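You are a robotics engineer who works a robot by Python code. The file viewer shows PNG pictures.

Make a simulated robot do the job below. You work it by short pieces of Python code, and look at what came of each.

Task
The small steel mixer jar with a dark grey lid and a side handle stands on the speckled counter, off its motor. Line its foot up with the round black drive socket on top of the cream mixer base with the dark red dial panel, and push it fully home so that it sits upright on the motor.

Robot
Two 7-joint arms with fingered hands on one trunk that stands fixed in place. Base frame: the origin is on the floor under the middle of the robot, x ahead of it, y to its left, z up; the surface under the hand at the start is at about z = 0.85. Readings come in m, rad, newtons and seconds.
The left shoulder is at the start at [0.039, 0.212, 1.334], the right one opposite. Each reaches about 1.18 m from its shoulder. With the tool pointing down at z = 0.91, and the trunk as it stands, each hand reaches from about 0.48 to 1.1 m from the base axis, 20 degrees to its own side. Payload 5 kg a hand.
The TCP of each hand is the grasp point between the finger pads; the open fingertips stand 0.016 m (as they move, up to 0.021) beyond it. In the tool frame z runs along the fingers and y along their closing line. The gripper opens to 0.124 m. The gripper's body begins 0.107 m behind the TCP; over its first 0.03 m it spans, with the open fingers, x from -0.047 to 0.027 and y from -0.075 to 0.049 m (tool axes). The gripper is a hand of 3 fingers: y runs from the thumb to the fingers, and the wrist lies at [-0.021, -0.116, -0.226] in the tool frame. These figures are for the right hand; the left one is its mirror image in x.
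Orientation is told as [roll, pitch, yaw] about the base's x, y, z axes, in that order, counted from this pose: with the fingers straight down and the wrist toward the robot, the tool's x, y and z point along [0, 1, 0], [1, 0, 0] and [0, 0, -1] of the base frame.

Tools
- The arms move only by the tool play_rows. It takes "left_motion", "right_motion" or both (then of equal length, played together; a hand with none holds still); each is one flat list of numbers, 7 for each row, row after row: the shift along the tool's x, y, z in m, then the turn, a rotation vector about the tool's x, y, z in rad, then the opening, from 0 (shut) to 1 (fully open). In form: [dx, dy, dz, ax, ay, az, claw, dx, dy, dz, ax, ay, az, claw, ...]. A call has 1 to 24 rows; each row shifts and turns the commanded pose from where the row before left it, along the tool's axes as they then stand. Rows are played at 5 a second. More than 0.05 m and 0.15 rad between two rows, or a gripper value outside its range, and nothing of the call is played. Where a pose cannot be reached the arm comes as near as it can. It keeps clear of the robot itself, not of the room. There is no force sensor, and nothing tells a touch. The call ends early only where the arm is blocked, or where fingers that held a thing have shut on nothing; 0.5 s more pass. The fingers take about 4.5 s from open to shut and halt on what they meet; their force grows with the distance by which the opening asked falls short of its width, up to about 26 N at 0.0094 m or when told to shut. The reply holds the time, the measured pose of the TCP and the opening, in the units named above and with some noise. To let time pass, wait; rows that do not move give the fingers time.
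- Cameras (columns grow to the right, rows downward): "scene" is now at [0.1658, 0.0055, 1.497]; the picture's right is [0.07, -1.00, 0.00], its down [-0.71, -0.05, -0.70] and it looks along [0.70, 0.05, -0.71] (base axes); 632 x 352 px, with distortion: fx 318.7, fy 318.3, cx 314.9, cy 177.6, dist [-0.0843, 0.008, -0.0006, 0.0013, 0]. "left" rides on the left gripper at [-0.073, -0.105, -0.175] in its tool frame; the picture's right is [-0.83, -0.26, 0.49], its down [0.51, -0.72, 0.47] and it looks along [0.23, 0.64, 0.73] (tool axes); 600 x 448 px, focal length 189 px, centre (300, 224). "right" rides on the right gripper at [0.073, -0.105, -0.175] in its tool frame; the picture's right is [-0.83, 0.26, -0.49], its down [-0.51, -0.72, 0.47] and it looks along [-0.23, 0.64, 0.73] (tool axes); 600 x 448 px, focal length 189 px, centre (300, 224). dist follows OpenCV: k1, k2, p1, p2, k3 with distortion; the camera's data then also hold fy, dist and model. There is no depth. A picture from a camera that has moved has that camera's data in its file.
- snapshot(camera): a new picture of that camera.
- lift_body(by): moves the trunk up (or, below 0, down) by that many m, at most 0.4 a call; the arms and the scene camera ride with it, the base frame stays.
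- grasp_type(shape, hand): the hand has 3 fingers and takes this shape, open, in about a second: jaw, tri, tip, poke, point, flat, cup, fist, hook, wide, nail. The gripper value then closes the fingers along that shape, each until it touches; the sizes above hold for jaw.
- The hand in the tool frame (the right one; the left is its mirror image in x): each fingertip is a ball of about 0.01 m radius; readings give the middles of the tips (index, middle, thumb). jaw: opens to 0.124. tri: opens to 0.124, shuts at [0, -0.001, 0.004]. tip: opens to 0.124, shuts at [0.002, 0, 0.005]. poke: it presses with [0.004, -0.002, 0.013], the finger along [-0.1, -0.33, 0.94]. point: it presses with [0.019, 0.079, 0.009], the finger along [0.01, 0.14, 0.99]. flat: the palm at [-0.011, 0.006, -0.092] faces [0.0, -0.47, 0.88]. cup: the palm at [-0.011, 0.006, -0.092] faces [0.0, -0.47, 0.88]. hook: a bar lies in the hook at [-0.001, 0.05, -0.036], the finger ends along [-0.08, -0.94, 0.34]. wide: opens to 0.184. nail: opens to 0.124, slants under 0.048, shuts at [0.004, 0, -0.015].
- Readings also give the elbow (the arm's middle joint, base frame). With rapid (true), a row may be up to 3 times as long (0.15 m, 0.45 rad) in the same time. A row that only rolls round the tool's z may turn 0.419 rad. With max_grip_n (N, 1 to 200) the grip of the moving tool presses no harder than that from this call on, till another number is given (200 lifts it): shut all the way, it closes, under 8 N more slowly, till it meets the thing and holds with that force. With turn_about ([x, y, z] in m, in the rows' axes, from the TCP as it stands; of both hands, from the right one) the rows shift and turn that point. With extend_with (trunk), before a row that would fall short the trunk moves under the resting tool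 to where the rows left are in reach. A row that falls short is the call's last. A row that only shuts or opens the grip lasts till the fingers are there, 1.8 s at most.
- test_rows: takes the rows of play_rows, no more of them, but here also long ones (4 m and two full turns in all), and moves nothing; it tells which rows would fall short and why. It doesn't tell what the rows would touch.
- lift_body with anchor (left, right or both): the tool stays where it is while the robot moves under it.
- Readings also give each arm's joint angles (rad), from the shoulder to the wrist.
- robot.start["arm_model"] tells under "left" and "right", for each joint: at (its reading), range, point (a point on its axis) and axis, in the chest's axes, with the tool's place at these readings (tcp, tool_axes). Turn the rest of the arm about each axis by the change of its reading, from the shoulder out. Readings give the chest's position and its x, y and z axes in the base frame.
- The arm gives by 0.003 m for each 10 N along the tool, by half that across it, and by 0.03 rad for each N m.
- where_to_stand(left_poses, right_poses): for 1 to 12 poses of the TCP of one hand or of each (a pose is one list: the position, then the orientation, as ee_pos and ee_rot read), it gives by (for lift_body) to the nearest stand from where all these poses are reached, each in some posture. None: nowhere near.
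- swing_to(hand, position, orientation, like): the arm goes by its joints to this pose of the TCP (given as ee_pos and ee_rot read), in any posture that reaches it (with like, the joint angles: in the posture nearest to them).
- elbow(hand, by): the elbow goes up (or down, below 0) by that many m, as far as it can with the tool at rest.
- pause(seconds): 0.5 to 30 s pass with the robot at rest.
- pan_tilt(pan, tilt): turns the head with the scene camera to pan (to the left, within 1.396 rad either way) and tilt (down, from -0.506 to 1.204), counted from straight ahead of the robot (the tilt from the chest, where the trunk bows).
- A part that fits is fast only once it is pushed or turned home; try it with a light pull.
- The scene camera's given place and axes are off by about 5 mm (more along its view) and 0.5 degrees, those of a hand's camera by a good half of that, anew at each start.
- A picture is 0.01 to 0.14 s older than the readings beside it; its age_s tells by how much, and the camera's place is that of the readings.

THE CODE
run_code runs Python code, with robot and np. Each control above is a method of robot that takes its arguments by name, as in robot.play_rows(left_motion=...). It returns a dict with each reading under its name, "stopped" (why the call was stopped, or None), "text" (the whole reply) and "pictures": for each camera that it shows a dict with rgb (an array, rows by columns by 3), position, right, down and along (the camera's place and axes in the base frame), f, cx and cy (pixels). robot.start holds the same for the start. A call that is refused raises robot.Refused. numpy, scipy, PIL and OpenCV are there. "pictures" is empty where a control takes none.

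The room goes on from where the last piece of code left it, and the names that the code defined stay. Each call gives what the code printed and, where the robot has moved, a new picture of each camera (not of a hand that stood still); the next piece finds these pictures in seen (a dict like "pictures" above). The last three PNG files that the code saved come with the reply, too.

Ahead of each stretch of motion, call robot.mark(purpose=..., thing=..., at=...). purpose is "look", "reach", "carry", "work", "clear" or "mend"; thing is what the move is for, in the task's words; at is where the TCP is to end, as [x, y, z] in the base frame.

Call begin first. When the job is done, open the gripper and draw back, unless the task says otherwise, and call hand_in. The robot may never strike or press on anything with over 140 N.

Request:
begin()

```text
The code runs in /workdir/runs/start0.
time_s: 0.0
left_ee_pos: [0.5675, 0.3771, 1.2532]
left_ee_rot: [0.0, 0.0, 0.0]
left_finger_gap: 0.1239
left_shape: jaw
left_fingertips: [[-0.0091, 0.0718, 0.0039], [0.0163, 0.0714, 0.0052], [-0.0002, -0.0717, 0.0013]]
left_joint angles: [1.051, 1.194, -0.244, 2.22, 1.201, -1.705, 0.693]
left_elbow: [0.1919, 0.6537, 1.2259]
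right_ee_pos: [0.8062, -0.0575, 1.2863]
right_ee_rot: [-0.001, 0.0, 0.0]
right_finger_gap: 0.1235
right_shape: jaw
right_fingertips: [[0.0093, 0.0707, 0.0037], [-0.0155, 0.072, 0.0061], [0.0001, -0.0722, 0.0015]]
right_joint angles: [1.669, 0.433, -0.901, 1.614, 0.826, -1.775, 0.84]
right_elbow: [0.4811, -0.387, 1.2728]
trunk travel left (down, up): [-0.519, 0.045]
chest position: [0.0203, -0.0005, 1.3404]
chest axes: [[0.9589, 0.0002, -0.2838], [-0.0002, 1.0, 0.0], [0.2838, 0.0001, 0.9589]]
head pan, tilt: [0.066, 0.796]
at 0 s; pictures: scene, right, left
```

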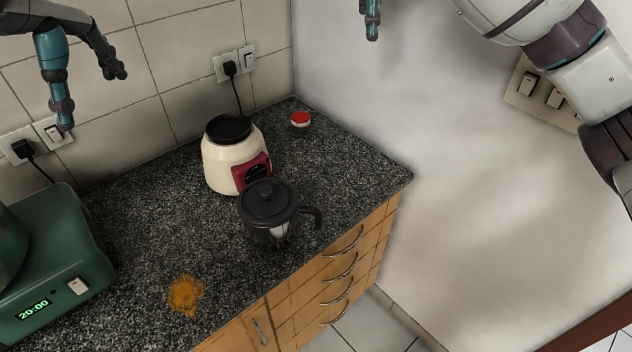

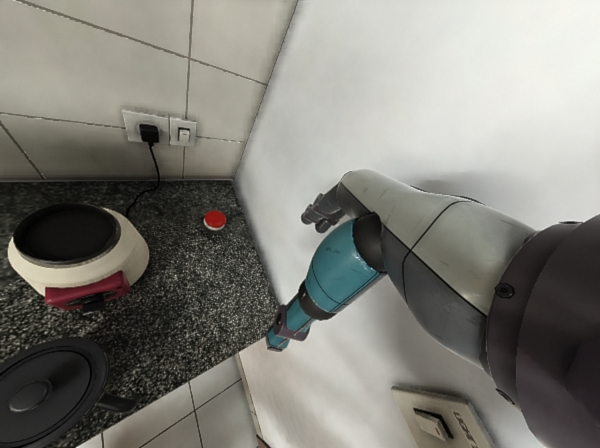

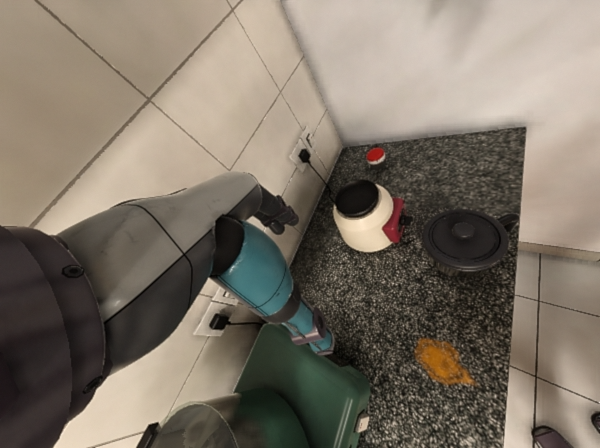

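```python
from PIL import Image
import cv2, os
print(robot.start.keys())
P=robot.start['pictures']
for k,v in P.items():
    print(k,{a:b for a,b in v.items() if a!='rgb'})
def crop(p,box,name,s=6):
    im=Image.fromarray(p['rgb']).crop(box)
    im=im.resize((im.width*s,im.height*s),Image.BICUBIC); im.save(name)
crop(P['scene'],(180,95,340,265),'a.png')
crop(P['left'],(320,165,540,295),'b.png',5)
crop(P['right'],(0,185,180,448),'c.png',4)
print(robot.start['arm_model'])
```

```text
dict_keys(['stopped', 'text', 'time_s', 'left_ee_pos', 'left_ee_rot', 'left_finger_gap', 'left_shape', 'left_fingertips', 'left_joint angles', 'left_elbow', 'right_ee_pos', 'right_ee_rot', 'right_finger_gap', 'right_shape', 'right_fingertips', 'right_joint angles', 'right_elbow', 'trunk travel left (down, up)', 'chest position', 'chest axes', 'head pan, tilt', 'pictures', 'arm_model'])
scene {'position': array([0.1658, 0.0055, 1.497 ]), 'right': array([ 0.0663, -0.9978,  0.    ]), 'down': array([-0.713 , -0.0474, -0.6995]), 'along': array([ 0.698 ,  0.0464, -0.7146]), 'f': 318.7, 'cx': 314.9, 'cy': 177.6, 'fy': 318.3, 'dist': array([-0.0843,  0.008 , -0.0006,  0.0013,  0.    ]), 'model': 'radial', 'age_s': 0.04}
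right {'position': array([0.7024, 0.0153, 1.4629]), 'right': array([ 0.2624, -0.8296,  0.4928]), 'down': array([-0.7221, -0.5076, -0.4702]), 'along': array([ 0.6401, -0.2324, -0.7322]), 'f': 188.9, 'cx': 300.0, 'cy': 224.0, 'age_s': 0.048}
left {'position': array([0.4623, 0.3048, 1.4273]), 'right': array([-0.2622, -0.8299, -0.4925]), 'down': array([-0.7207,  0.5078, -0.4719]), 'along': array([ 0.6416,  0.2311, -0.7313]), 'f': 188.9, 'cx': 300.0, 'cy': 224.0, 'age_s': 0.027}
{'left': {'at': [1.05086, 1.19328, -0.24435, 2.21971, 1.20096, -1.70501, 0.6929], 'range': [[-1.15192, 2.96706], [-0.40143, 2.56563], [-2.56563, 2.56563], [0.03491, 2.51327], [-2.86234, 2.86234], [-2.00713, 2.00713], [-3.00197, 3.00197]], 'point': [[0.02, 0.1279, 0.0], [0.02, 0.2117, 0.0], [0.0659, 0.3451, -0.0263], [0.1974, 0.6532, -0.0614], [0.2701, 0.5885, 0.0471], [0.3741, 0.3984, 0.255], [0.4183, 0.3984, 0.2223]], 'axis': [[0.0, -1.0, 0.0], [0.4969, 0.0, 0.8678], [-0.3199, -0.9296, 0.1832], [0.6625, -0.3577, -0.6581], [-0.3463, 0.6328, -0.6925], [-0.3799, -0.7696, -0.5133], [-0.8037, -0.0001, 0.595]], 'slides': [False, False, False, False, False, False, False], 'tcp': [0.5492, 0.3771, 0.0716], 'tool_axes': [[-0.0003, 1.0, -0.0001], [0.9589, 0.0003, 0.2838], [0.2838, -0.0001, -0.9589]]}, 'right': {'at': [1.66871, 0.43319, -0.90024, 1.61443, 0.82484, -1.7743, 0.83898], 'range': [[-1.15192, 2.96706], [-0.40143, 2.56563], [-2.56563, 2.56563], [0.03491, 2.51327], [-2.86234, 2.86234], [-2.00713, 2.00713], [-3.00197, 3.00197]], 'point': [[0.02, -0.128, 0.0], [0.02, -0.2117, 0.0], [0.1496, -0.272, 0.0127], [0.4617, -0.387, 0.0658], [0.5266, -0.298, 0.1613], [0.5947, -0.0792, 0.3553], [0.6389, -0.0792, 0.3226]], 'axis': [[0.0, -1.0, 0.0], [0.0977, 0.0, -0.9952], [0.9033, -0.4198, 0.0887], [-0.3362, -0.564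, 0.7542], [0.2269, 0.7287, 0.6461], [0.4431, -0.668, 0.5978], [0.8035, 0.0002, -0.5953]], 'slides': [False, False, False, False, False, False, False], 'tcp': [0.7697, -0.0578, 0.1719], 'tool_axes': [[-0.0003, 1.0, 0.0], [0.959, 0.0003, 0.2835], [0.2835, 0.0001, -0.959]]}}
at 0 s; pictures: a.png, b.png, c.png
```

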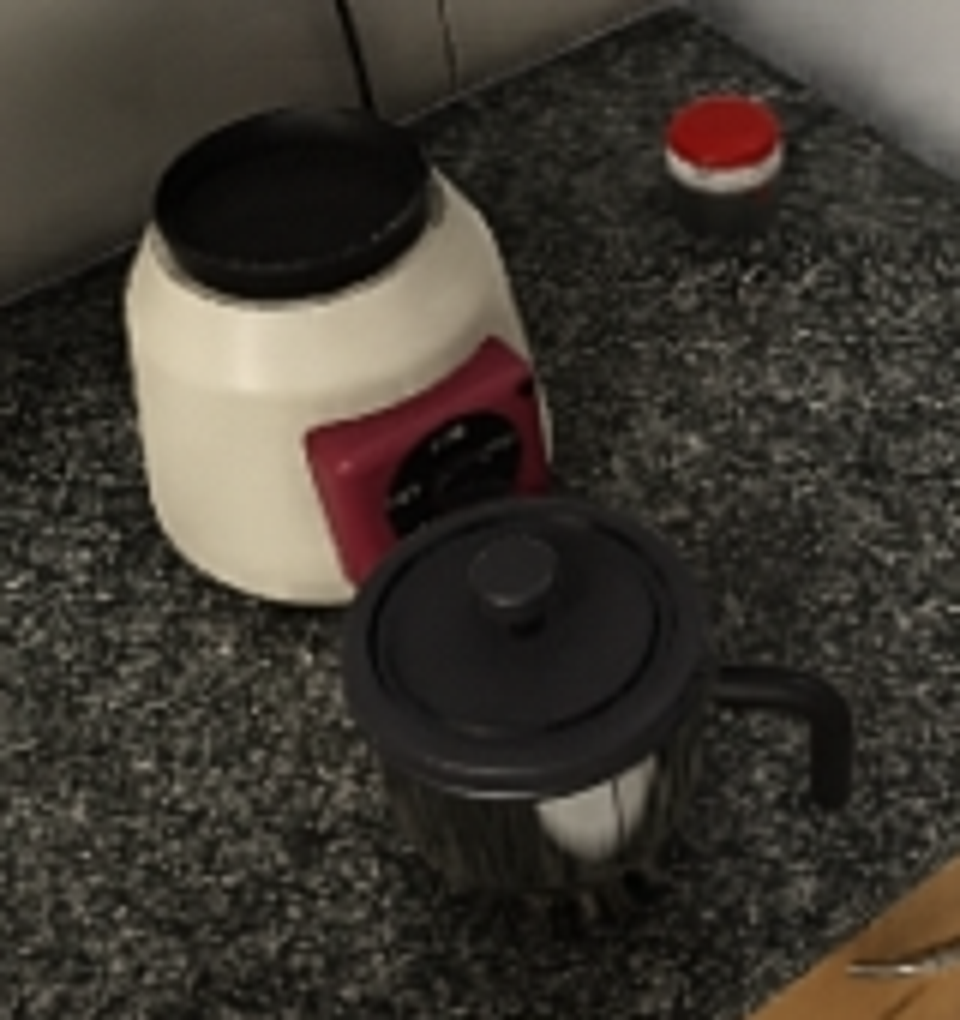

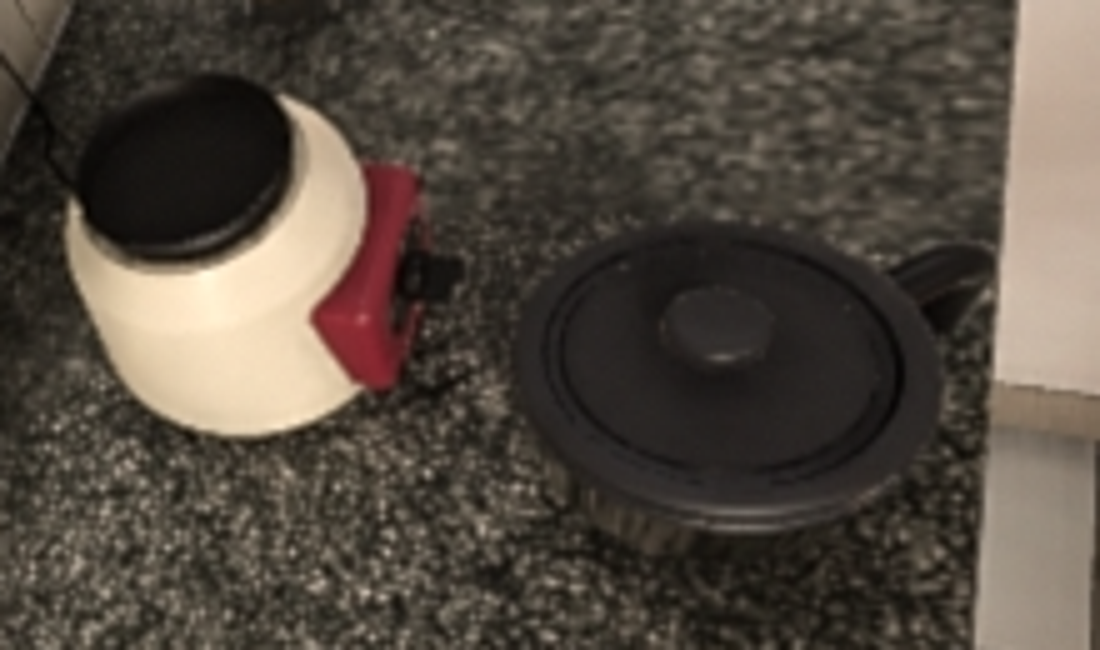

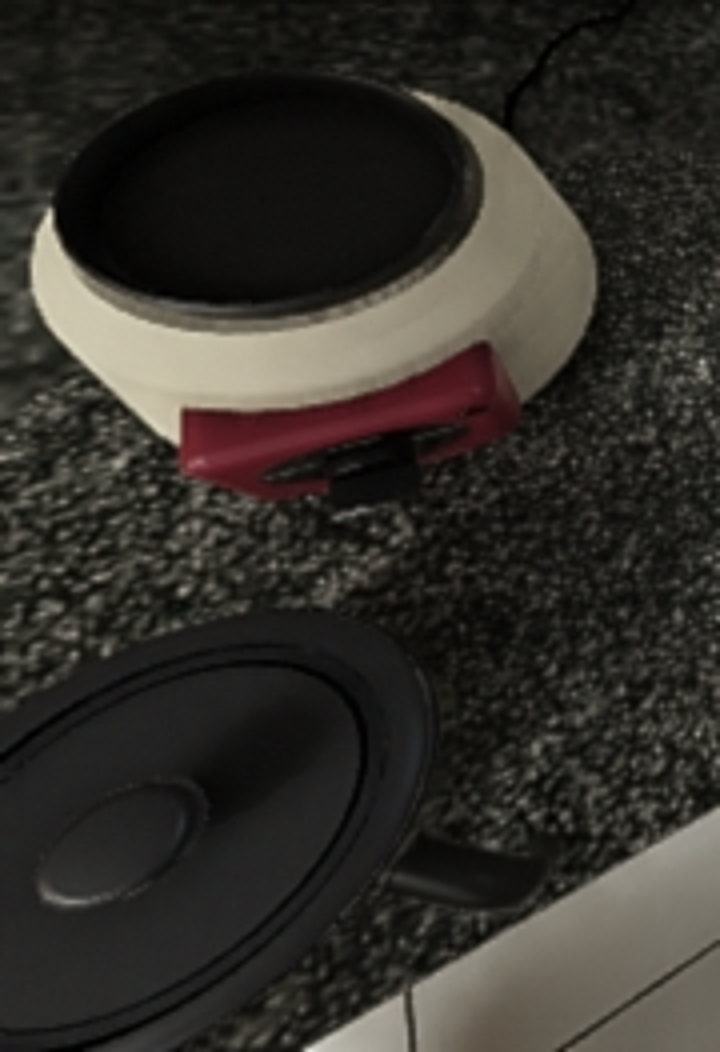

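```python
from scipy.optimize import least_squares
from scipy.spatial.transform import Rotation as Rot
def Kof(p): return np.array([[p['f'],0,p['cx']],[0,p.get('fy',p['f']),p['cy']],[0,0,1.]])
def Rof(p): return np.array([p['right'],p['down'],p['along']],float)
def ray(p,u,v):
    xy=cv2.undistortPoints(np.array([[[u,v]]],float),Kof(p),np.array(p.get('dist',np.zeros(5)),float))[0,0]
    d=Rof(p).T@np.array([xy[0],xy[1],1]); return np.array(p['position'],float),d/np.linalg.norm(d)
def proj(p,X):
    X=np.atleast_2d(X).astype(float); C=(X-p['position'])@Rof(p).T
    return cv2.projectPoints(C,np.zeros(3),np.zeros(3),Kof(p),np.array(p.get('dist',np.zeros(5)),float))[0][:,0]
def onz(p,u,v,z):
    o,d=ray(p,u,v); return o+d*(z-o[2])/d[2]
def tri(obs):
    A=np.zeros((3,3));b=np.zeros(3);rs=[ray(*o) for o in obs]
    for o,d in rs:
        M=np.eye(3)-np.outer(d,d);A+=M;b+=M@o
    X=np.linalg.solve(A,b)
    return X,[float(np.linalg.norm(np.cross(X-o,d)).round(4)) for o,d in rs]
def avg(cam,n=6):
    ps=[robot.snapshot(camera=cam)['pictures'][cam] for i in range(n)]
    p=dict(ps[0]); p['f32']=np.mean([q['rgb'].astype(np.float32) for q in ps],0); p['rgb']=p['f32'].round().astype(np.uint8)
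    for k in ['position','right','down','along']: p[k]=np.mean([q[k] for q in ps],0)
    return p
S0,L0,R0=avg('scene'),avg('left'),avg('right')
def show(p,box,name,s=6,g=1.0,curves=(),pts=()):
    a=p.get('f32',p['rgb']).astype(np.float32)[box[1]:box[3],box[0]:box[2]]
    a=cv2.resize(a,None,fx=s,fy=s,interpolation=cv2.INTER_CUBIC)
    a=(255*np.clip(a/255,0,1)**g).astype(np.uint8).copy()
    cols=[(0,255,0),(255,0,0),(0,200,255),(255,255,0),(255,0,255)]
    for i,c in enumerate(curves):
        q=(proj(p,c)-box[:2]+.5)*s-.5
        for x,y in q: cv2.circle(a,(int(round(x)),int(round(y))),1,cols[i%5],-1)
    Image.fromarray(a).save(name)
def circ(c,r,n=60):
    t=np.linspace(0,2*np.pi,n,endpoint=False); return np.array(c)+r*np.c_[np.cos(t),np.sin(t),0*t]
def U(box,s,x,y): return (box[0]+(x+.5)/s-.5, box[1]+(y+.5)/s-.5)
bs,bl,br=(180,95,340,265),(320,165,540,295),(0,185,180,448)
print('knob',tri([(S0,*U(bs,6,514,567)),(L0,*U(bl,5,716,322)),(R0,*U(br,4,118,843))]))
print('sock',tri([(S0,*U(bs,6,292,190)),(L0,*U(bl,5,185,160)),(R0,*U(br,4,262,188))]))
print('red',tri([(S0,*U(bs,6,724,130)),(L0,376,155),(R0,215,219)]))
print('counter corner',tri([(S0,414,175),(L0,526,127)]))
print('back corner',tri([(S0,293.5,95),(L0,344,146),(R0,233,179)]))
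show(S0,bs,'a.png',6,.55);show(L0,bl,'b.png',5,.55);show(R0,br,'c.png',4,.55)
```

```text
knob (array([0.60545   , 0.1369515 , 1.00647222]), [0.0017, 0.0017, 0.0012])
sock (array([0.79179406, 0.26207599, 1.02693667]), [0.0022, 0.0023, 0.0023])
red (array([1.02074858, 0.10700556, 0.90243194]), [0.0028, 0.004, 0.0033])
counter corner (array([ 0.83276789, -0.239628  ,  0.84916231]), [0.0036, 0.0036])
back corner (array([1.25386015, 0.15610081, 0.8434482 ]), [0.0065, 0.0064, 0.0066])
at 0 s; pictures: a.png, b.png, c.png
```

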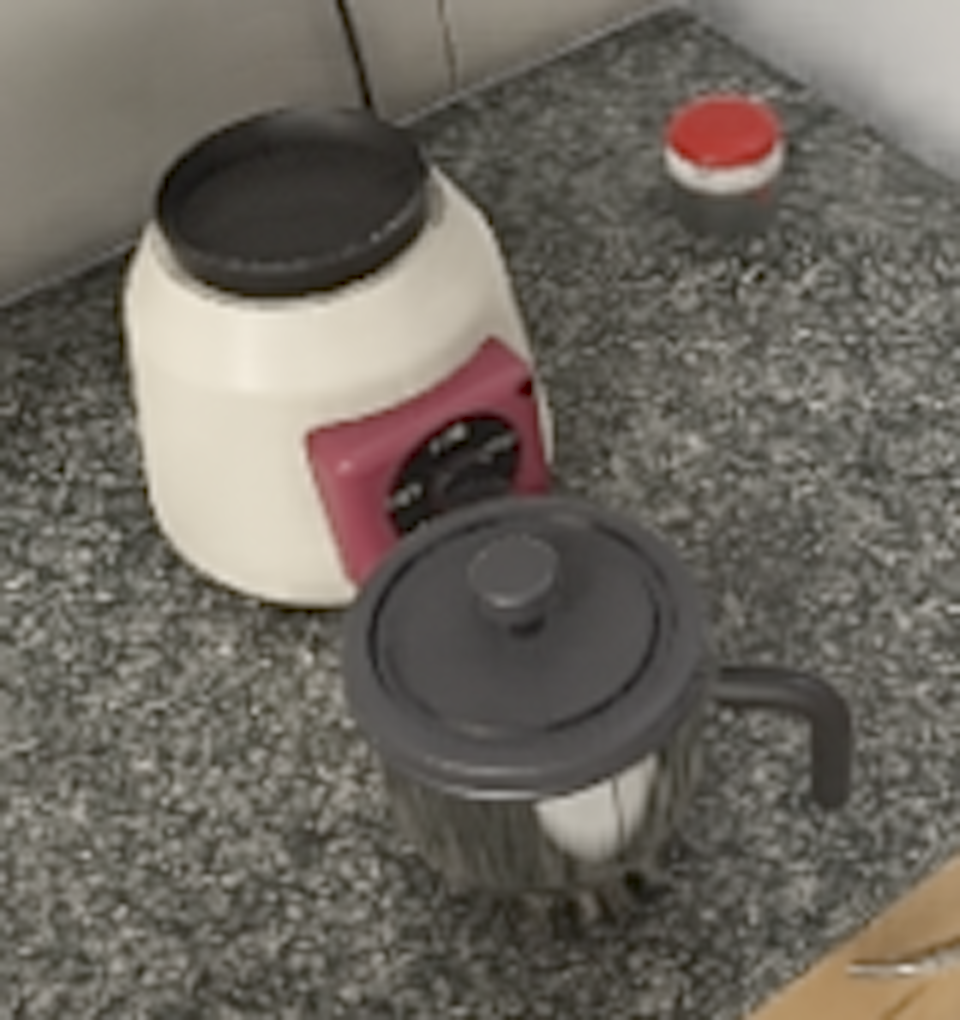

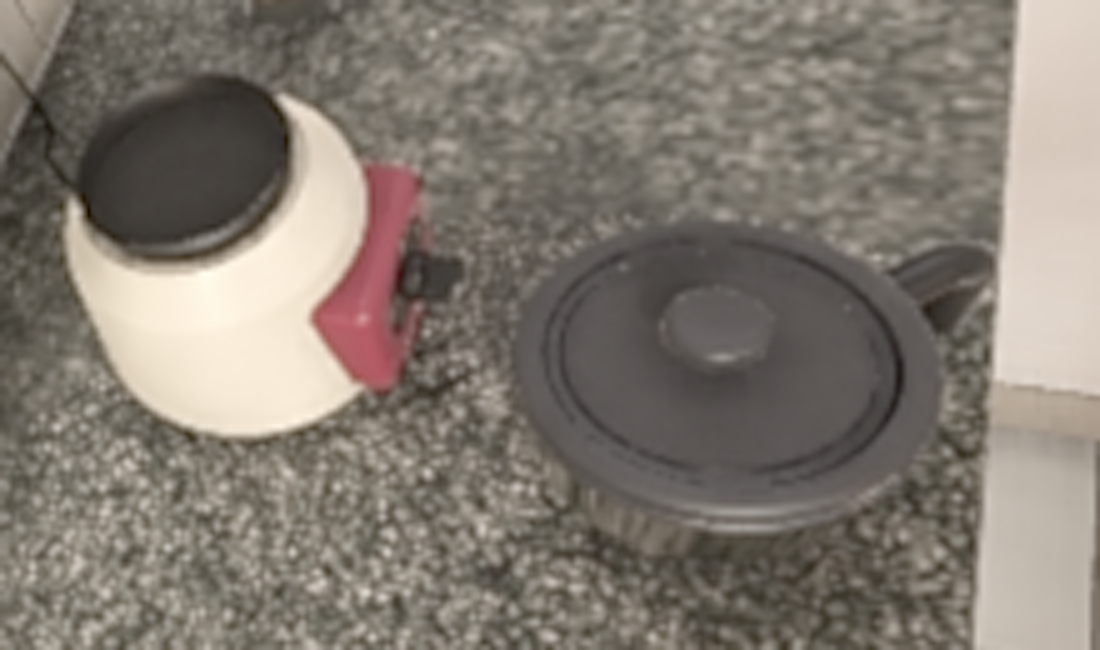

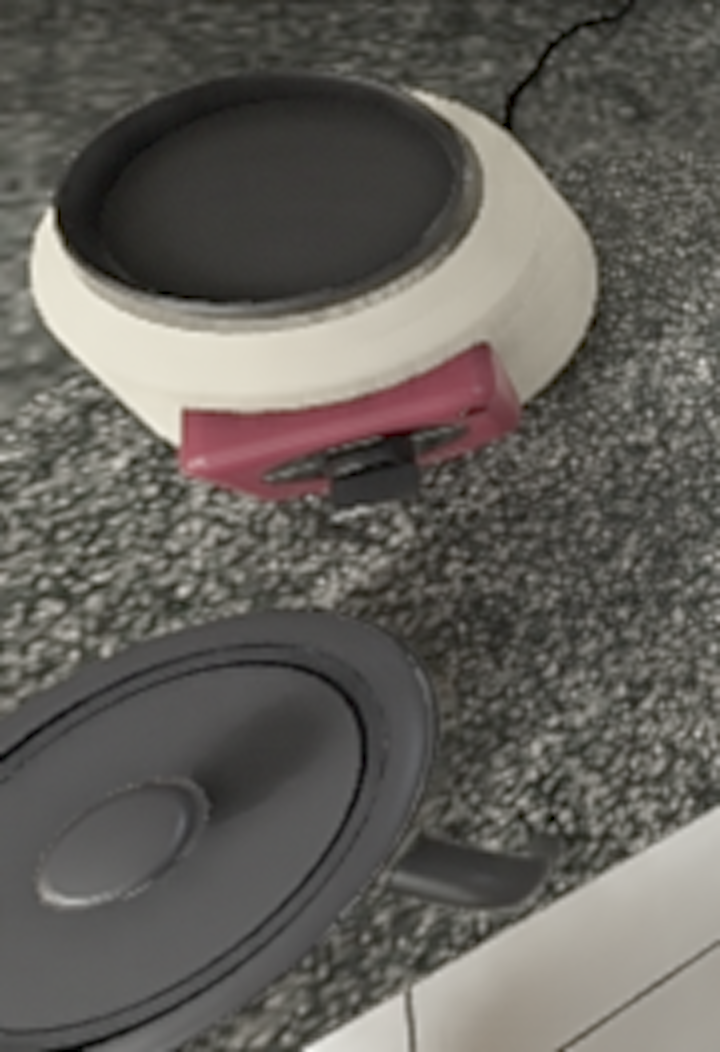

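```python
np.set_printoptions(precision=4,suppress=True)
def fitc(obs,x0):
    def f(x):
        r=[]
        for p,pts in obs:
            for u,v in pts:
                X=onz(p,u,v,x[2]); r.append(np.hypot(*(X[:2]-x[:2]))-x[3])
        return r
    s=least_squares(f,x0); return s.x,np.abs(s.fun).max()
def UU(b,s,l): return [U(b,s,*q) for q in l]
sockobs=[(S0,UU(bs,6,[(155,205),(175,160),(230,120),(305,105),(380,119),(420,150),(429,180),(410,220),(360,255),(270,273),(200,260),(165,232)])),
(L0,UU(bl,5,[(78,185),(95,135),(150,90),(215,74),(270,92),(291,135),(275,190),(220,237),(160,251),(100,228)])),
(R0,UU(br,4,[(53,212),(85,145),(170,90),(280,71),(390,85),(455,130),(470,185),(440,240),(350,290),(240,307),(140,295),(75,260)]))]
sk,e=fitc(sockobs,[.79,.26,1.03,.055]);print('socket',sk,e)
lidobs=[(S0,UU(bs,6,[(375,640),(400,570),(460,527),(540,513),(620,540),(660,610),(635,680),(570,725),(490,735),(410,705)])),
(L0,UU(bl,5,[(562,350),(600,280),(700,240),(800,253),(880,310),(901,375),(860,440),(760,472),(650,458),(585,410)])),
(R0,UU(br,4,[(0,762),(120,695),(260,662),(340,688),(364,750),(330,835),(240,930),(130,1000),(30,1028)]))]
ld,e=fitc(lidobs,[.6,.13,1.0,.055]);print('lid groove',ld,e)
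lidobs2=[(S0,UU(bs,6,[(344,650),(375,565),(450,510),(540,495),(640,525),(708,620),(690,700),(610,762),(500,782),(390,745)])),
(L0,UU(bl,5,[(516,350),(570,270),(700,224),(820,240),(910,305),(941,380),(900,465),(760,520),(650,505),(550,430)])),
(R0,UU(br,4,[(0,712),(120,648),(290,610),(400,645),(437,730),(400,850),(310,950),(200,1025)]))]
ld2,e=fitc(lidobs2,[.6,.13,1.0,.055]);print('lid rim',ld2,e)
print('handle bend',tri([(S0,*U(bs,6,825,695)),(L0,*U(bl,5,978,262)),(R0,*U(br,4,510,885))]))
print('handle root',tri([(S0,*U(bs,6,720,685)),(L0,*U(bl,5,905,290)),(R0,*U(br,4,405,860))]))
print('handle end',tri([(S0,*U(bs,6,830,797)),(L0,*U(bl,5,940,320)),(R0,*U(br,4,545,850))]))
for p,b,s,n in[(S0,bs,6,'a.png'),(L0,bl,5,'b.png'),(R0,br,4,'c.png')]:
    show(p,b,n,s,.55,[circ(sk[:3],sk[3]),circ(ld[:3],ld[3]),circ(ld2[:3],ld2[3]),circ([*ld[:2],.85],.05),circ([*ld[:2],.88],.056)])
for uv in [(414,175),(265,295),(192,351),(293,95),(80,190),(185,295),(115,275),(60,315)]: print(uv,onz(S0,*uv,.85))
```

```text
socket [0.799  0.2636 1.0223 0.0575] 0.00444948667164554
lid groove [0.6035 0.1372 0.9827 0.0506] 0.00688265488431427
lid rim [0.6047 0.1364 0.9736 0.0665] 0.0050601123119798225
handle bend (array([0.6057, 0.0278, 0.9424]), [0.0022, 0.0034, 0.0027])
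handle root (array([0.604 , 0.0643, 0.953 ]), [0.0049, 0.0072, 0.0059])
handle end (array([0.6073, 0.0239, 0.8794]), [0.0041, 0.0044, 0.0035])
(414, 175) [ 0.8271 -0.237   0.85  ]
(265, 295) [0.4444 0.1297 0.85  ]
(192, 351) [0.3207 0.2506 0.85  ]
(293, 95) [1.2354 0.161  0.85  ]
(80, 190) [0.7027 0.7186 0.85  ]
(185, 295) [0.4296 0.3007 0.85  ]
(115, 275) [0.4592 0.479  0.85  ]
(60, 315) [0.356  0.5582 0.85  ]
at 0 s; pictures: a.png, b.png, c.png
```

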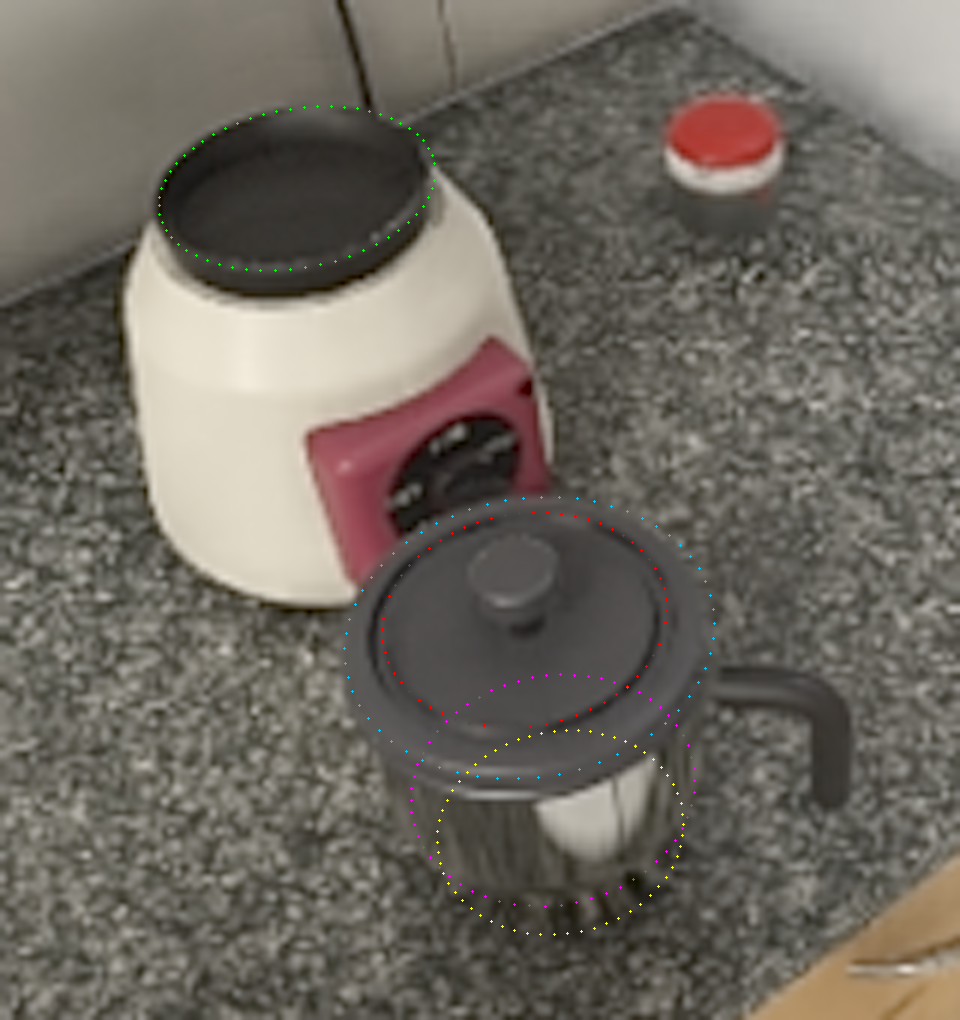

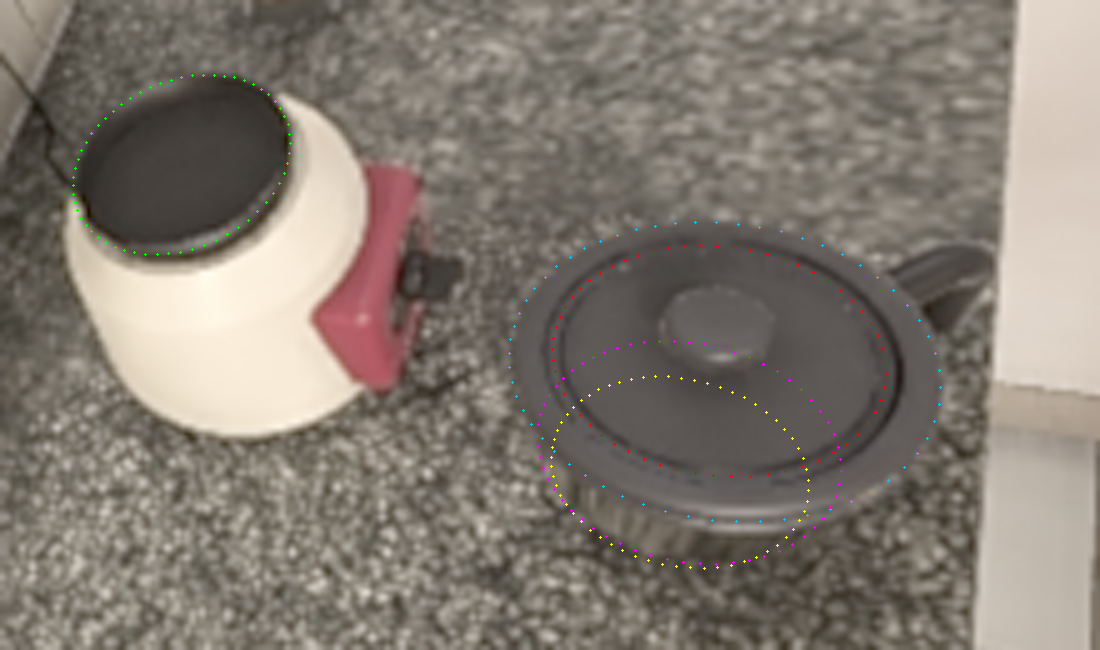

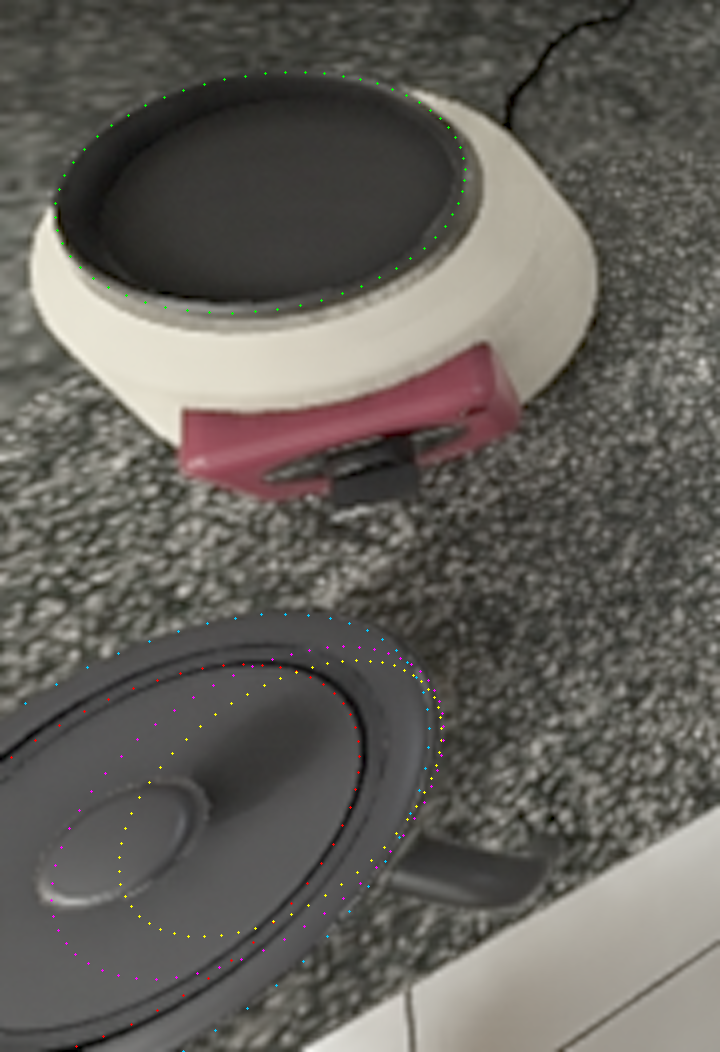

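```python
print('panel TL back',tri([(S0,*U(bs,6,306,435)),(L0,*U(bl,5,312,318)),(R0,*U(br,4,183,410))]))
print('panel TL front',tri([(S0,*U(bs,6,338,470)),(L0,*U(bl,5,368,322)),(R0,*U(br,4,185,468))]))
print('panel TR back',tri([(S0,*U(bs,6,492,338)),(L0,*U(bl,5,365,165)),(R0,*U(br,4,487,342))]))
print('dial tip',tri([(L0,*U(bl,5,458,275)),(R0,*U(br,4,375,500))]))
print('panel BL', onz(L0,*U(bl,5,385,388),.87))
show(S0,(0,0,160,150),'a.png',6,.6)
show(S0,(0,160,160,352),'b.png',5,.6)
show(L0,(120,300,400,448),'c.png',4,.6)
AM=robot.start['arm_model']['left']
def fk(q,st):
    T=np.eye(4);pts=[]
    for i in range(7):
        p=np.array(AM['point'][i]);a=np.array(AM['axis'][i]);a/=np.linalg.norm(a)
        pts.append(T[:3,:3]@p+T[:3,3])
        R=Rot.from_rotvec(a*(q[i]-AM['at'][i])).as_matrix();M=np.eye(4);M[:3,:3]=R;M[:3,3]=p-R@p;T=T@M
    C=np.array(st['chest axes']).T;c=np.array(st['chest position'])
    return C@(T[:3,:3]@AM['tcp']+T[:3,3])+c, C@T[:3,:3]@np.array(AM['tool_axes']).T, [C@p+c for p in pts]
RB=np.array([[0,1,0],[1,0,0],[0,0,-1.]]).T
def Rfrom(rpy): return Rot.from_euler('xyz',rpy).as_matrix()@RB
def rpyof(R): return Rot.from_matrix(R@RB.T).as_euler('xyz')
def side(a,t):
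    a,t=np.radians([a,t]); z=np.array([np.cos(a)*np.cos(t),np.sin(a)*np.cos(t),-np.sin(t)]);y=np.array([-np.sin(a),np.cos(a),0]);return np.c_[np.cross(y,z),y,z]
def rows_from(p0,R0_,poses):
    out=[]
    for p,R,g in poses:
        out+= list(R0_.T@(p-p0))+list(Rot.from_matrix(R0_.T@R).as_rotvec())+[g]; p0,R0_=p,R
    return [float(x) for x in out]
def slerp(Ra,Rb,s): return Ra@Rot.from_rotvec(s*Rot.from_matrix(Ra.T@Rb).as_rotvec()).as_matrix()
st=robot.start
p0=np.array(st['left_ee_pos']);Rs=Rfrom(st['left_ee_rot'])
print(fk(st['left_joint angles'],st))
J=np.array([.605,.137,.927]);SK=np.array([.797,.263,1.022])
for a in(-30,-40):
    Rg=side(a,12);pre=J-.12*Rg[:,2]
    r=robot.test_rows(left_motion=rows_from(p0,Rs,[(pre,Rg,1),(J,Rg,1),(J+[0,0,.2],Rg,1),(np.r_[SK[:2],1.13],Rg,1),(np.r_[SK[:2],1.08],Rg,1)]))
    print(a,r['text'])
```

```text
panel TL back (array([0.7155, 0.2485, 0.9572]), [0.0019, 0.0022, 0.0016])
panel TL front (array([0.6973, 0.2294, 0.958 ]), [0.0031, 0.0031, 0.0021])
panel TR back (array([0.7823, 0.1806, 0.9572]), [0.0046, 0.0041, 0.0032])
dial tip (array([0.7106, 0.1735, 0.9319]), [0.0013, 0.0013])
panel BL [0.6996 0.2266 0.87  ]
(array([0.567 , 0.377 , 1.2535]), array([[-0.0009,  1.    ,  0.0006],
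       [ 1.    ,  0.0009,  0.0003],
       [ 0.0005,  0.0006, -1.    ]]), [array([0.0395, 0.1274, 1.3347]), array([0.0394, 0.2112, 1.3347]), array([0.0759, 0.3446, 1.2966]), array([0.1918, 0.6529, 1.2258]), array([0.2923, 0.5882, 1.3092]), array([0.451 , 0.3981, 1.479 ]), array([0.4842, 0.3981, 1.4351])])
-30 left hand would fall short: row 1, 2 (row 1: joint 4 at its end (1 is at the shoulder); short by 0.209 m and 0.977 rad; another posture of the arm reaches the last pose; with extend_with the robot looks for a place from which the rows are in reach)
left fingertips at the last pose, as now bent (base frame): [[0.837, 0.322, 1.087], [0.833, 0.324, 1.063], [0.762, 0.2, 1.079]]
-40 every row is in reach
left fingertips at the last pose, as now bent (base frame): [[0.846, 0.314, 1.087], [0.843, 0.316, 1.063], [0.751, 0.207, 1.079]]
at 0 s; pictures: scene, a.png, b.png, c.png
```

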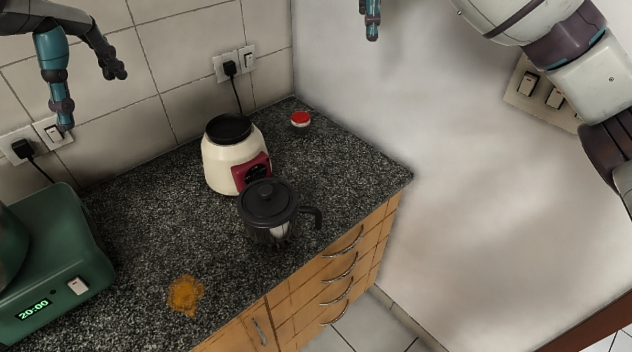

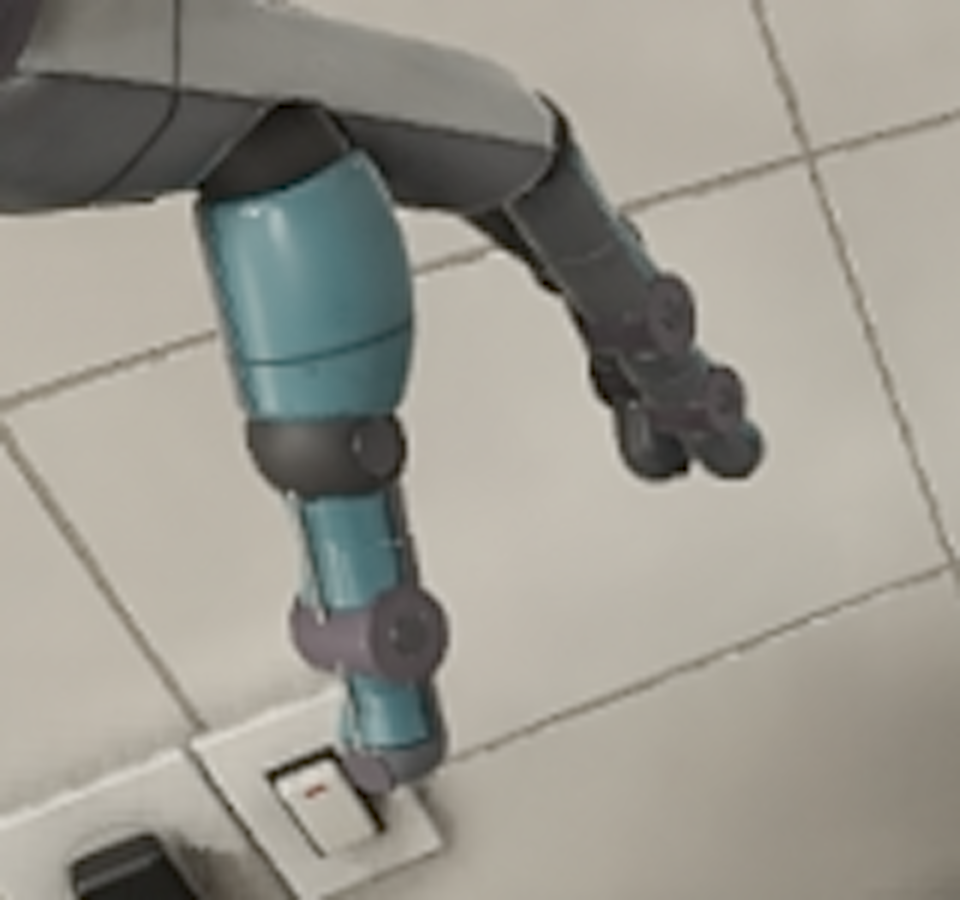

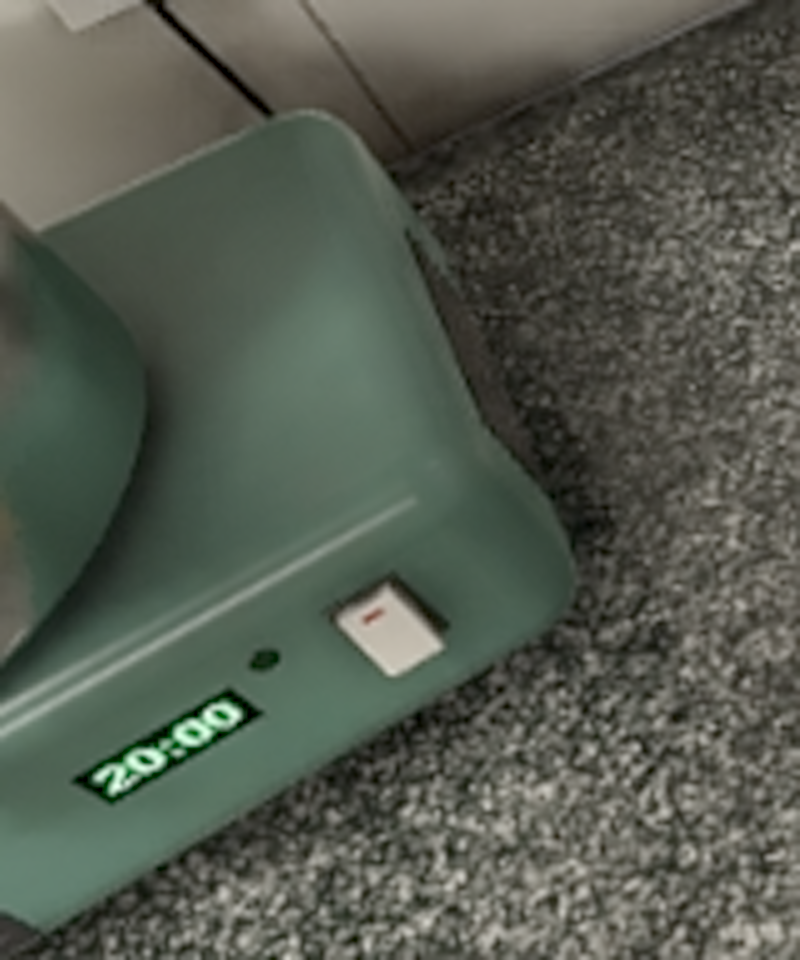

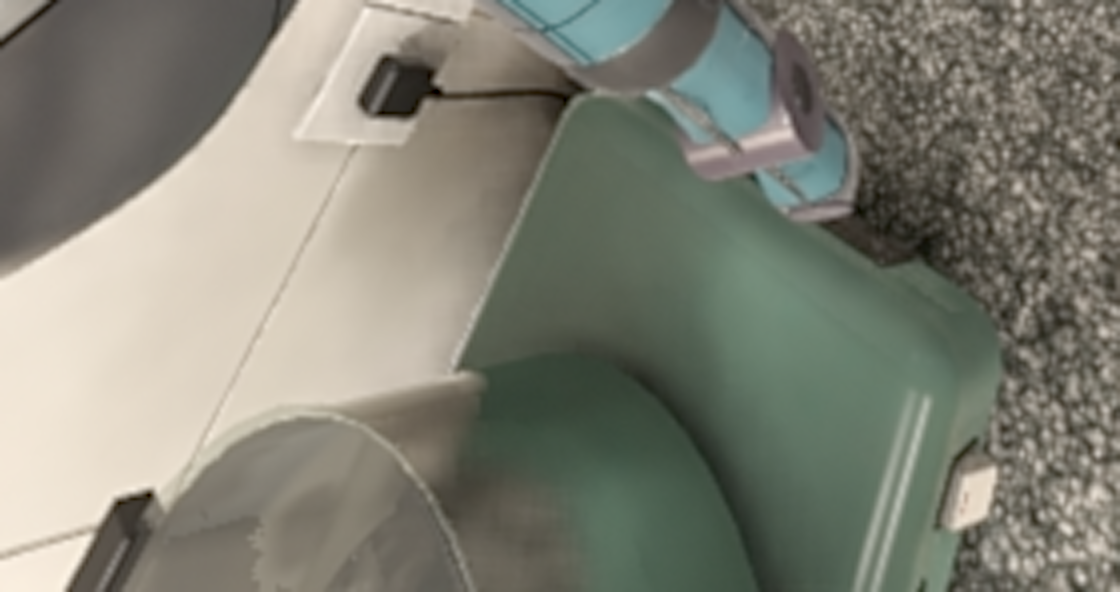

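```python
robot.mark(purpose="look",thing="mixer jar, drive socket and the room for the left arm",at=[float(x) for x in p0])
st=robot.pan_tilt(pan=0.62,tilt=0.70)
print(st['text'])
S1=avg('scene')
show(S1,(0,0,632,352),'a.png',2,.7)
```

```text
time_s: 1.4
left_ee_pos: [0.5675, 0.377, 1.2532]
left_ee_rot: [0.0, 0.0, 0.0]
left_finger_gap: 0.1239
left_shape: jaw
left_fingertips: [[-0.0091, 0.0718, 0.0039], [0.0163, 0.0714, 0.0052], [-0.0002, -0.0717, 0.0013]]
left_joint angles: [1.051, 1.194, -0.244, 2.22, 1.201, -1.705, 0.693]
left_elbow: [0.1919, 0.6537, 1.2259]
right_ee_pos: [0.8062, -0.0577, 1.2863]
right_ee_rot: [-0.001, 0.0, 0.0]
right_finger_gap: 0.1235
right_shape: jaw
right_fingertips: [[0.0093, 0.0707, 0.0037], [-0.0155, 0.072, 0.0061], [0.0001, -0.0722, 0.0015]]
right_joint angles: [1.669, 0.433, -0.901, 1.614, 0.826, -1.775, 0.84]
right_elbow: [0.4811, -0.387, 1.2728]
trunk travel left (down, up): [-0.519, 0.045]
chest position: [0.0203, -0.0005, 1.3404]
chest axes: [[0.9589, 0.0, -0.2837], [0.0, 1.0, 0.0], [0.2837, 0.0, 0.9589]]
head pan, tilt: [0.62, 0.7]
at 1 s; pictures: scene, a.png
```

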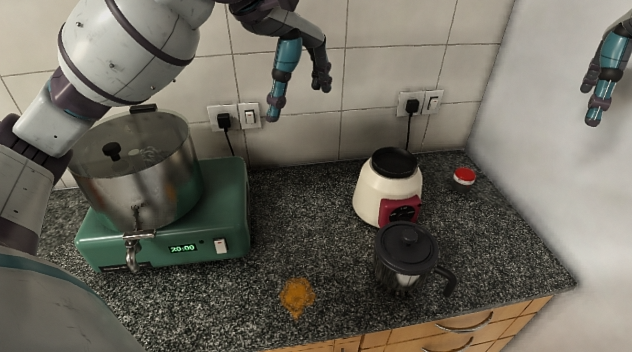

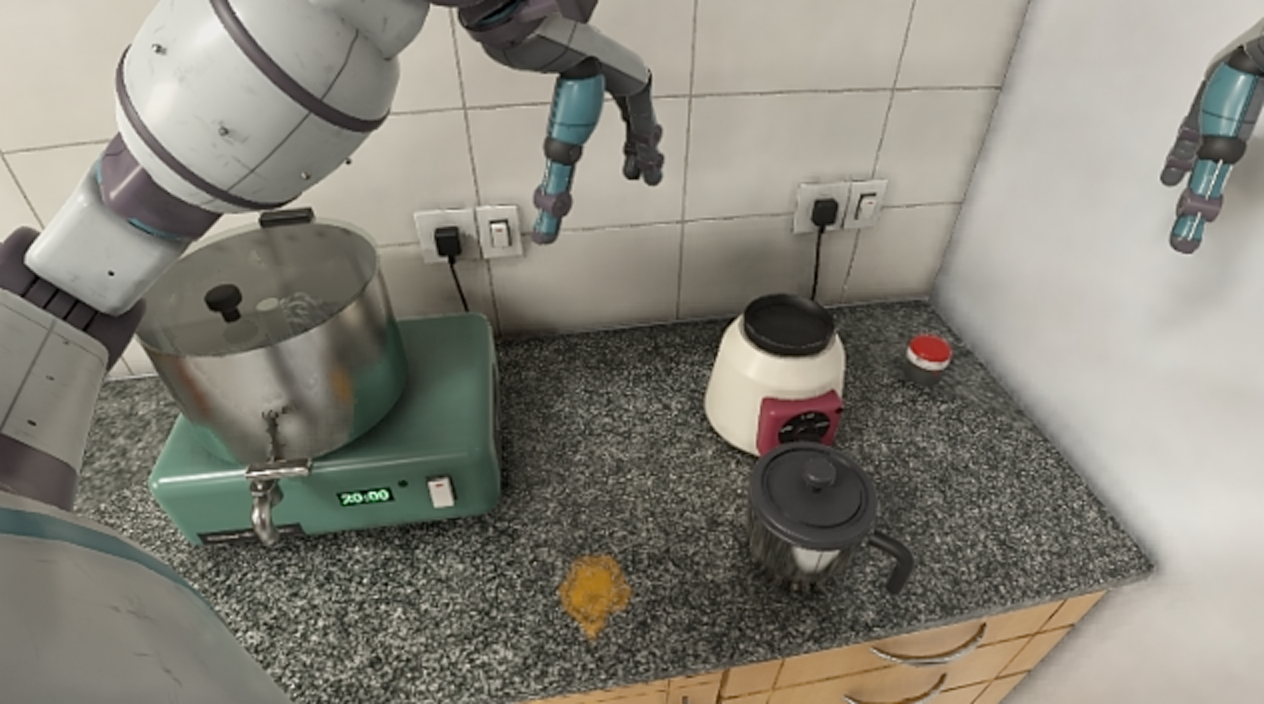

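```python
f=(0,0,632,352);bg=(120,300,400,448)
dr,e=fitc([(S1,UU(f,2,[(135,335),(200,357),(300,335),(365,290),(378,255),(350,226),(250,222),(190,255)])),(L0,UU(bg,4,[(185,480),(240,425),(310,412),(380,440),(440,515),(470,585)]))],[.4,.7,1.15,.12]);print('drum',dr,e)
print('switch',tri([(S1,*U(f,2,441,492)),(L0,*U(bg,4,972,492))]))
print('base top corner',tri([(S1,*U(f,2,480,317)),(L0,*U(bg,4,590,98))]))
for z in(.95,.98,1.01):print('tap',onz(S1,*U(f,2,278,467),z),onz(S1,*U(f,2,264,520),z-.05))
print('knob',tri([(S1,*U(f,2,820,467)),(L0,*U(bl,5,716,322)),(R0,*U(br,4,118,843))]))
lo,hi=np.array(AM['range']).T
def ik(p,R,q0,ez=None):
    def f(q):
        a,b,pts=fk(q,st); r=list((a-p)*10)+list(Rot.from_matrix(b.T@R).as_rotvec()*3)+list(.02*(q-q0))
        if ez is not None:r.append(3*(pts[3][2]-ez))
        return r
    s=least_squares(f,np.clip(q0,lo+1e-3,hi-1e-3),bounds=(lo,hi));a,b,pts=fk(s.x,st);return s.x,np.linalg.norm(a-p),pts
for a,t in((-40,12),(-35,20),(-40,25)):
    Rg=side(a,t);pre=J-.10*Rg[:,2];q=np.array(st['left_joint angles']);print(a,t)
    for s in np.linspace(.2,1,5): q,e,pts=ik(p0+(pre-p0)*s,slerp(Rs,Rg,s),q)
    for p in(pre,J,J+[0,0,.2],np.r_[SK[:2],1.13],np.r_[SK[:2],1.08]):
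        q,e,pts=ik(p,Rg,q);print(p,q.round(2),round(e,4),'elbow',pts[3].round(3),'wrist',pts[5].round(3))
```

```text
drum [0.3707 0.6811 1.1541 0.126 ] 0.013119845870859237
switch (array([0.3897, 0.4796, 0.9327]), [0.0006, 0.0006])
base top corner (array([0.6164, 0.6372, 0.9705]), [0.0036, 0.0036])
tap [0.2926 0.6474 0.95  ] [0.2496 0.6418 0.9   ]
tap [0.2851 0.6152 0.98  ] [0.2449 0.6125 0.93  ]
tap [0.2776 0.583  1.01  ] [0.2402 0.5832 0.96  ]
knob (array([0.6057, 0.1362, 1.0058]), [0.0007, 0.0013, 0.0011])
-40 12
[0.5301 0.1999 0.9478] [-0.19 -0.04  0.14  2.31  0.42 -0.46  1.07] 0.0 elbow [-0.149  0.198  0.894] wrist [0.283 0.256 0.974]
[0.605 0.137 0.927] [-0.03 -0.17  0.06  2.16  0.29 -0.46  1.02] 0.0 elbow [-0.074  0.133  0.875] wrist [0.358 0.193 0.953]
[0.605 0.137 1.127] [ 0.2  -0.27  0.07  2.48  0.11 -1.    1.1 ] 0.0 elbow [0.033 0.085 0.872] wrist [0.358 0.193 1.153]
[0.797 0.263 1.13 ] [ 0.59 -0.02  0.26  2.02  0.32 -0.96  1.11] 0.0 elbow [0.215 0.209 0.888] wrist [0.55  0.319 1.156]
[0.797 0.263 1.08 ] [ 0.53 -0.02  0.26  1.97  0.36 -0.85  1.07] 0.0 elbow [0.186 0.209 0.878] wrist [0.55  0.319 1.106]
-35 20
[0.528  0.1909 0.9612] [-0.17 -0.04  0.05  2.41 -0.01 -0.65  1.35] 0.0 elbow [-0.141  0.194  0.891] wrist [0.282 0.222 1.018]
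[0.605 0.137 0.927] [-0.02 -0.15 -0.02  2.22 -0.13 -0.61  1.33] 0.0 elbow [-0.069  0.138  0.873] wrist [0.359 0.168 0.984]
[0.605 0.137 1.127] [ 0.25 -0.2  -0.05  2.51 -0.17 -1.16  1.25] 0.0 elbow [0.056 0.114 0.865] wrist [0.359 0.168 1.184]
[0.797 0.263 1.13 ] [ 0.61  0.02  0.17  2.05  0.1  -1.09  1.24] 0.0 elbow [0.226 0.226 0.893] wrist [0.551 0.294 1.187]
[0.797 0.263 1.08 ] [ 0.55  0.01  0.18  2.01  0.11 -0.98  1.23] 0.0 elbow [0.196 0.223 0.881] wrist [0.551 0.294 1.137]
-40 25
[0.5356 0.1953 0.9693] [-0.12  0.12  0.04  2.43  0.05 -0.8   1.39] 0.0 elbow [-0.114  0.27   0.884] wrist [0.298 0.244 1.045]
[0.605 0.137 0.927] [ 0.02 -0.   -0.06  2.24 -0.09 -0.75  1.36] 0.0 elbow [-0.053  0.208  0.864] wrist [0.367 0.185 1.003]
[0.605 0.137 1.127] [ 0.32 -0.02 -0.07  2.51 -0.07 -1.32  1.32] 0.0004 elbow [0.09  0.199 0.858] wrist [0.367 0.185 1.203]
[0.797 0.263 1.13 ] [ 0.64  0.15  0.12  2.04  0.21 -1.18  1.25] 0.0 elbow [0.236 0.288 0.904] wrist [0.559 0.311 1.206]
[0.797 0.263 1.08 ] [ 0.57  0.14  0.12  2.    0.21 -1.07  1.24] 0.0 elbow [0.206 0.283 0.89 ] wrist [0.559 0.311 1.156]
at 1 s; pictures: none, as the robot has not moved
```

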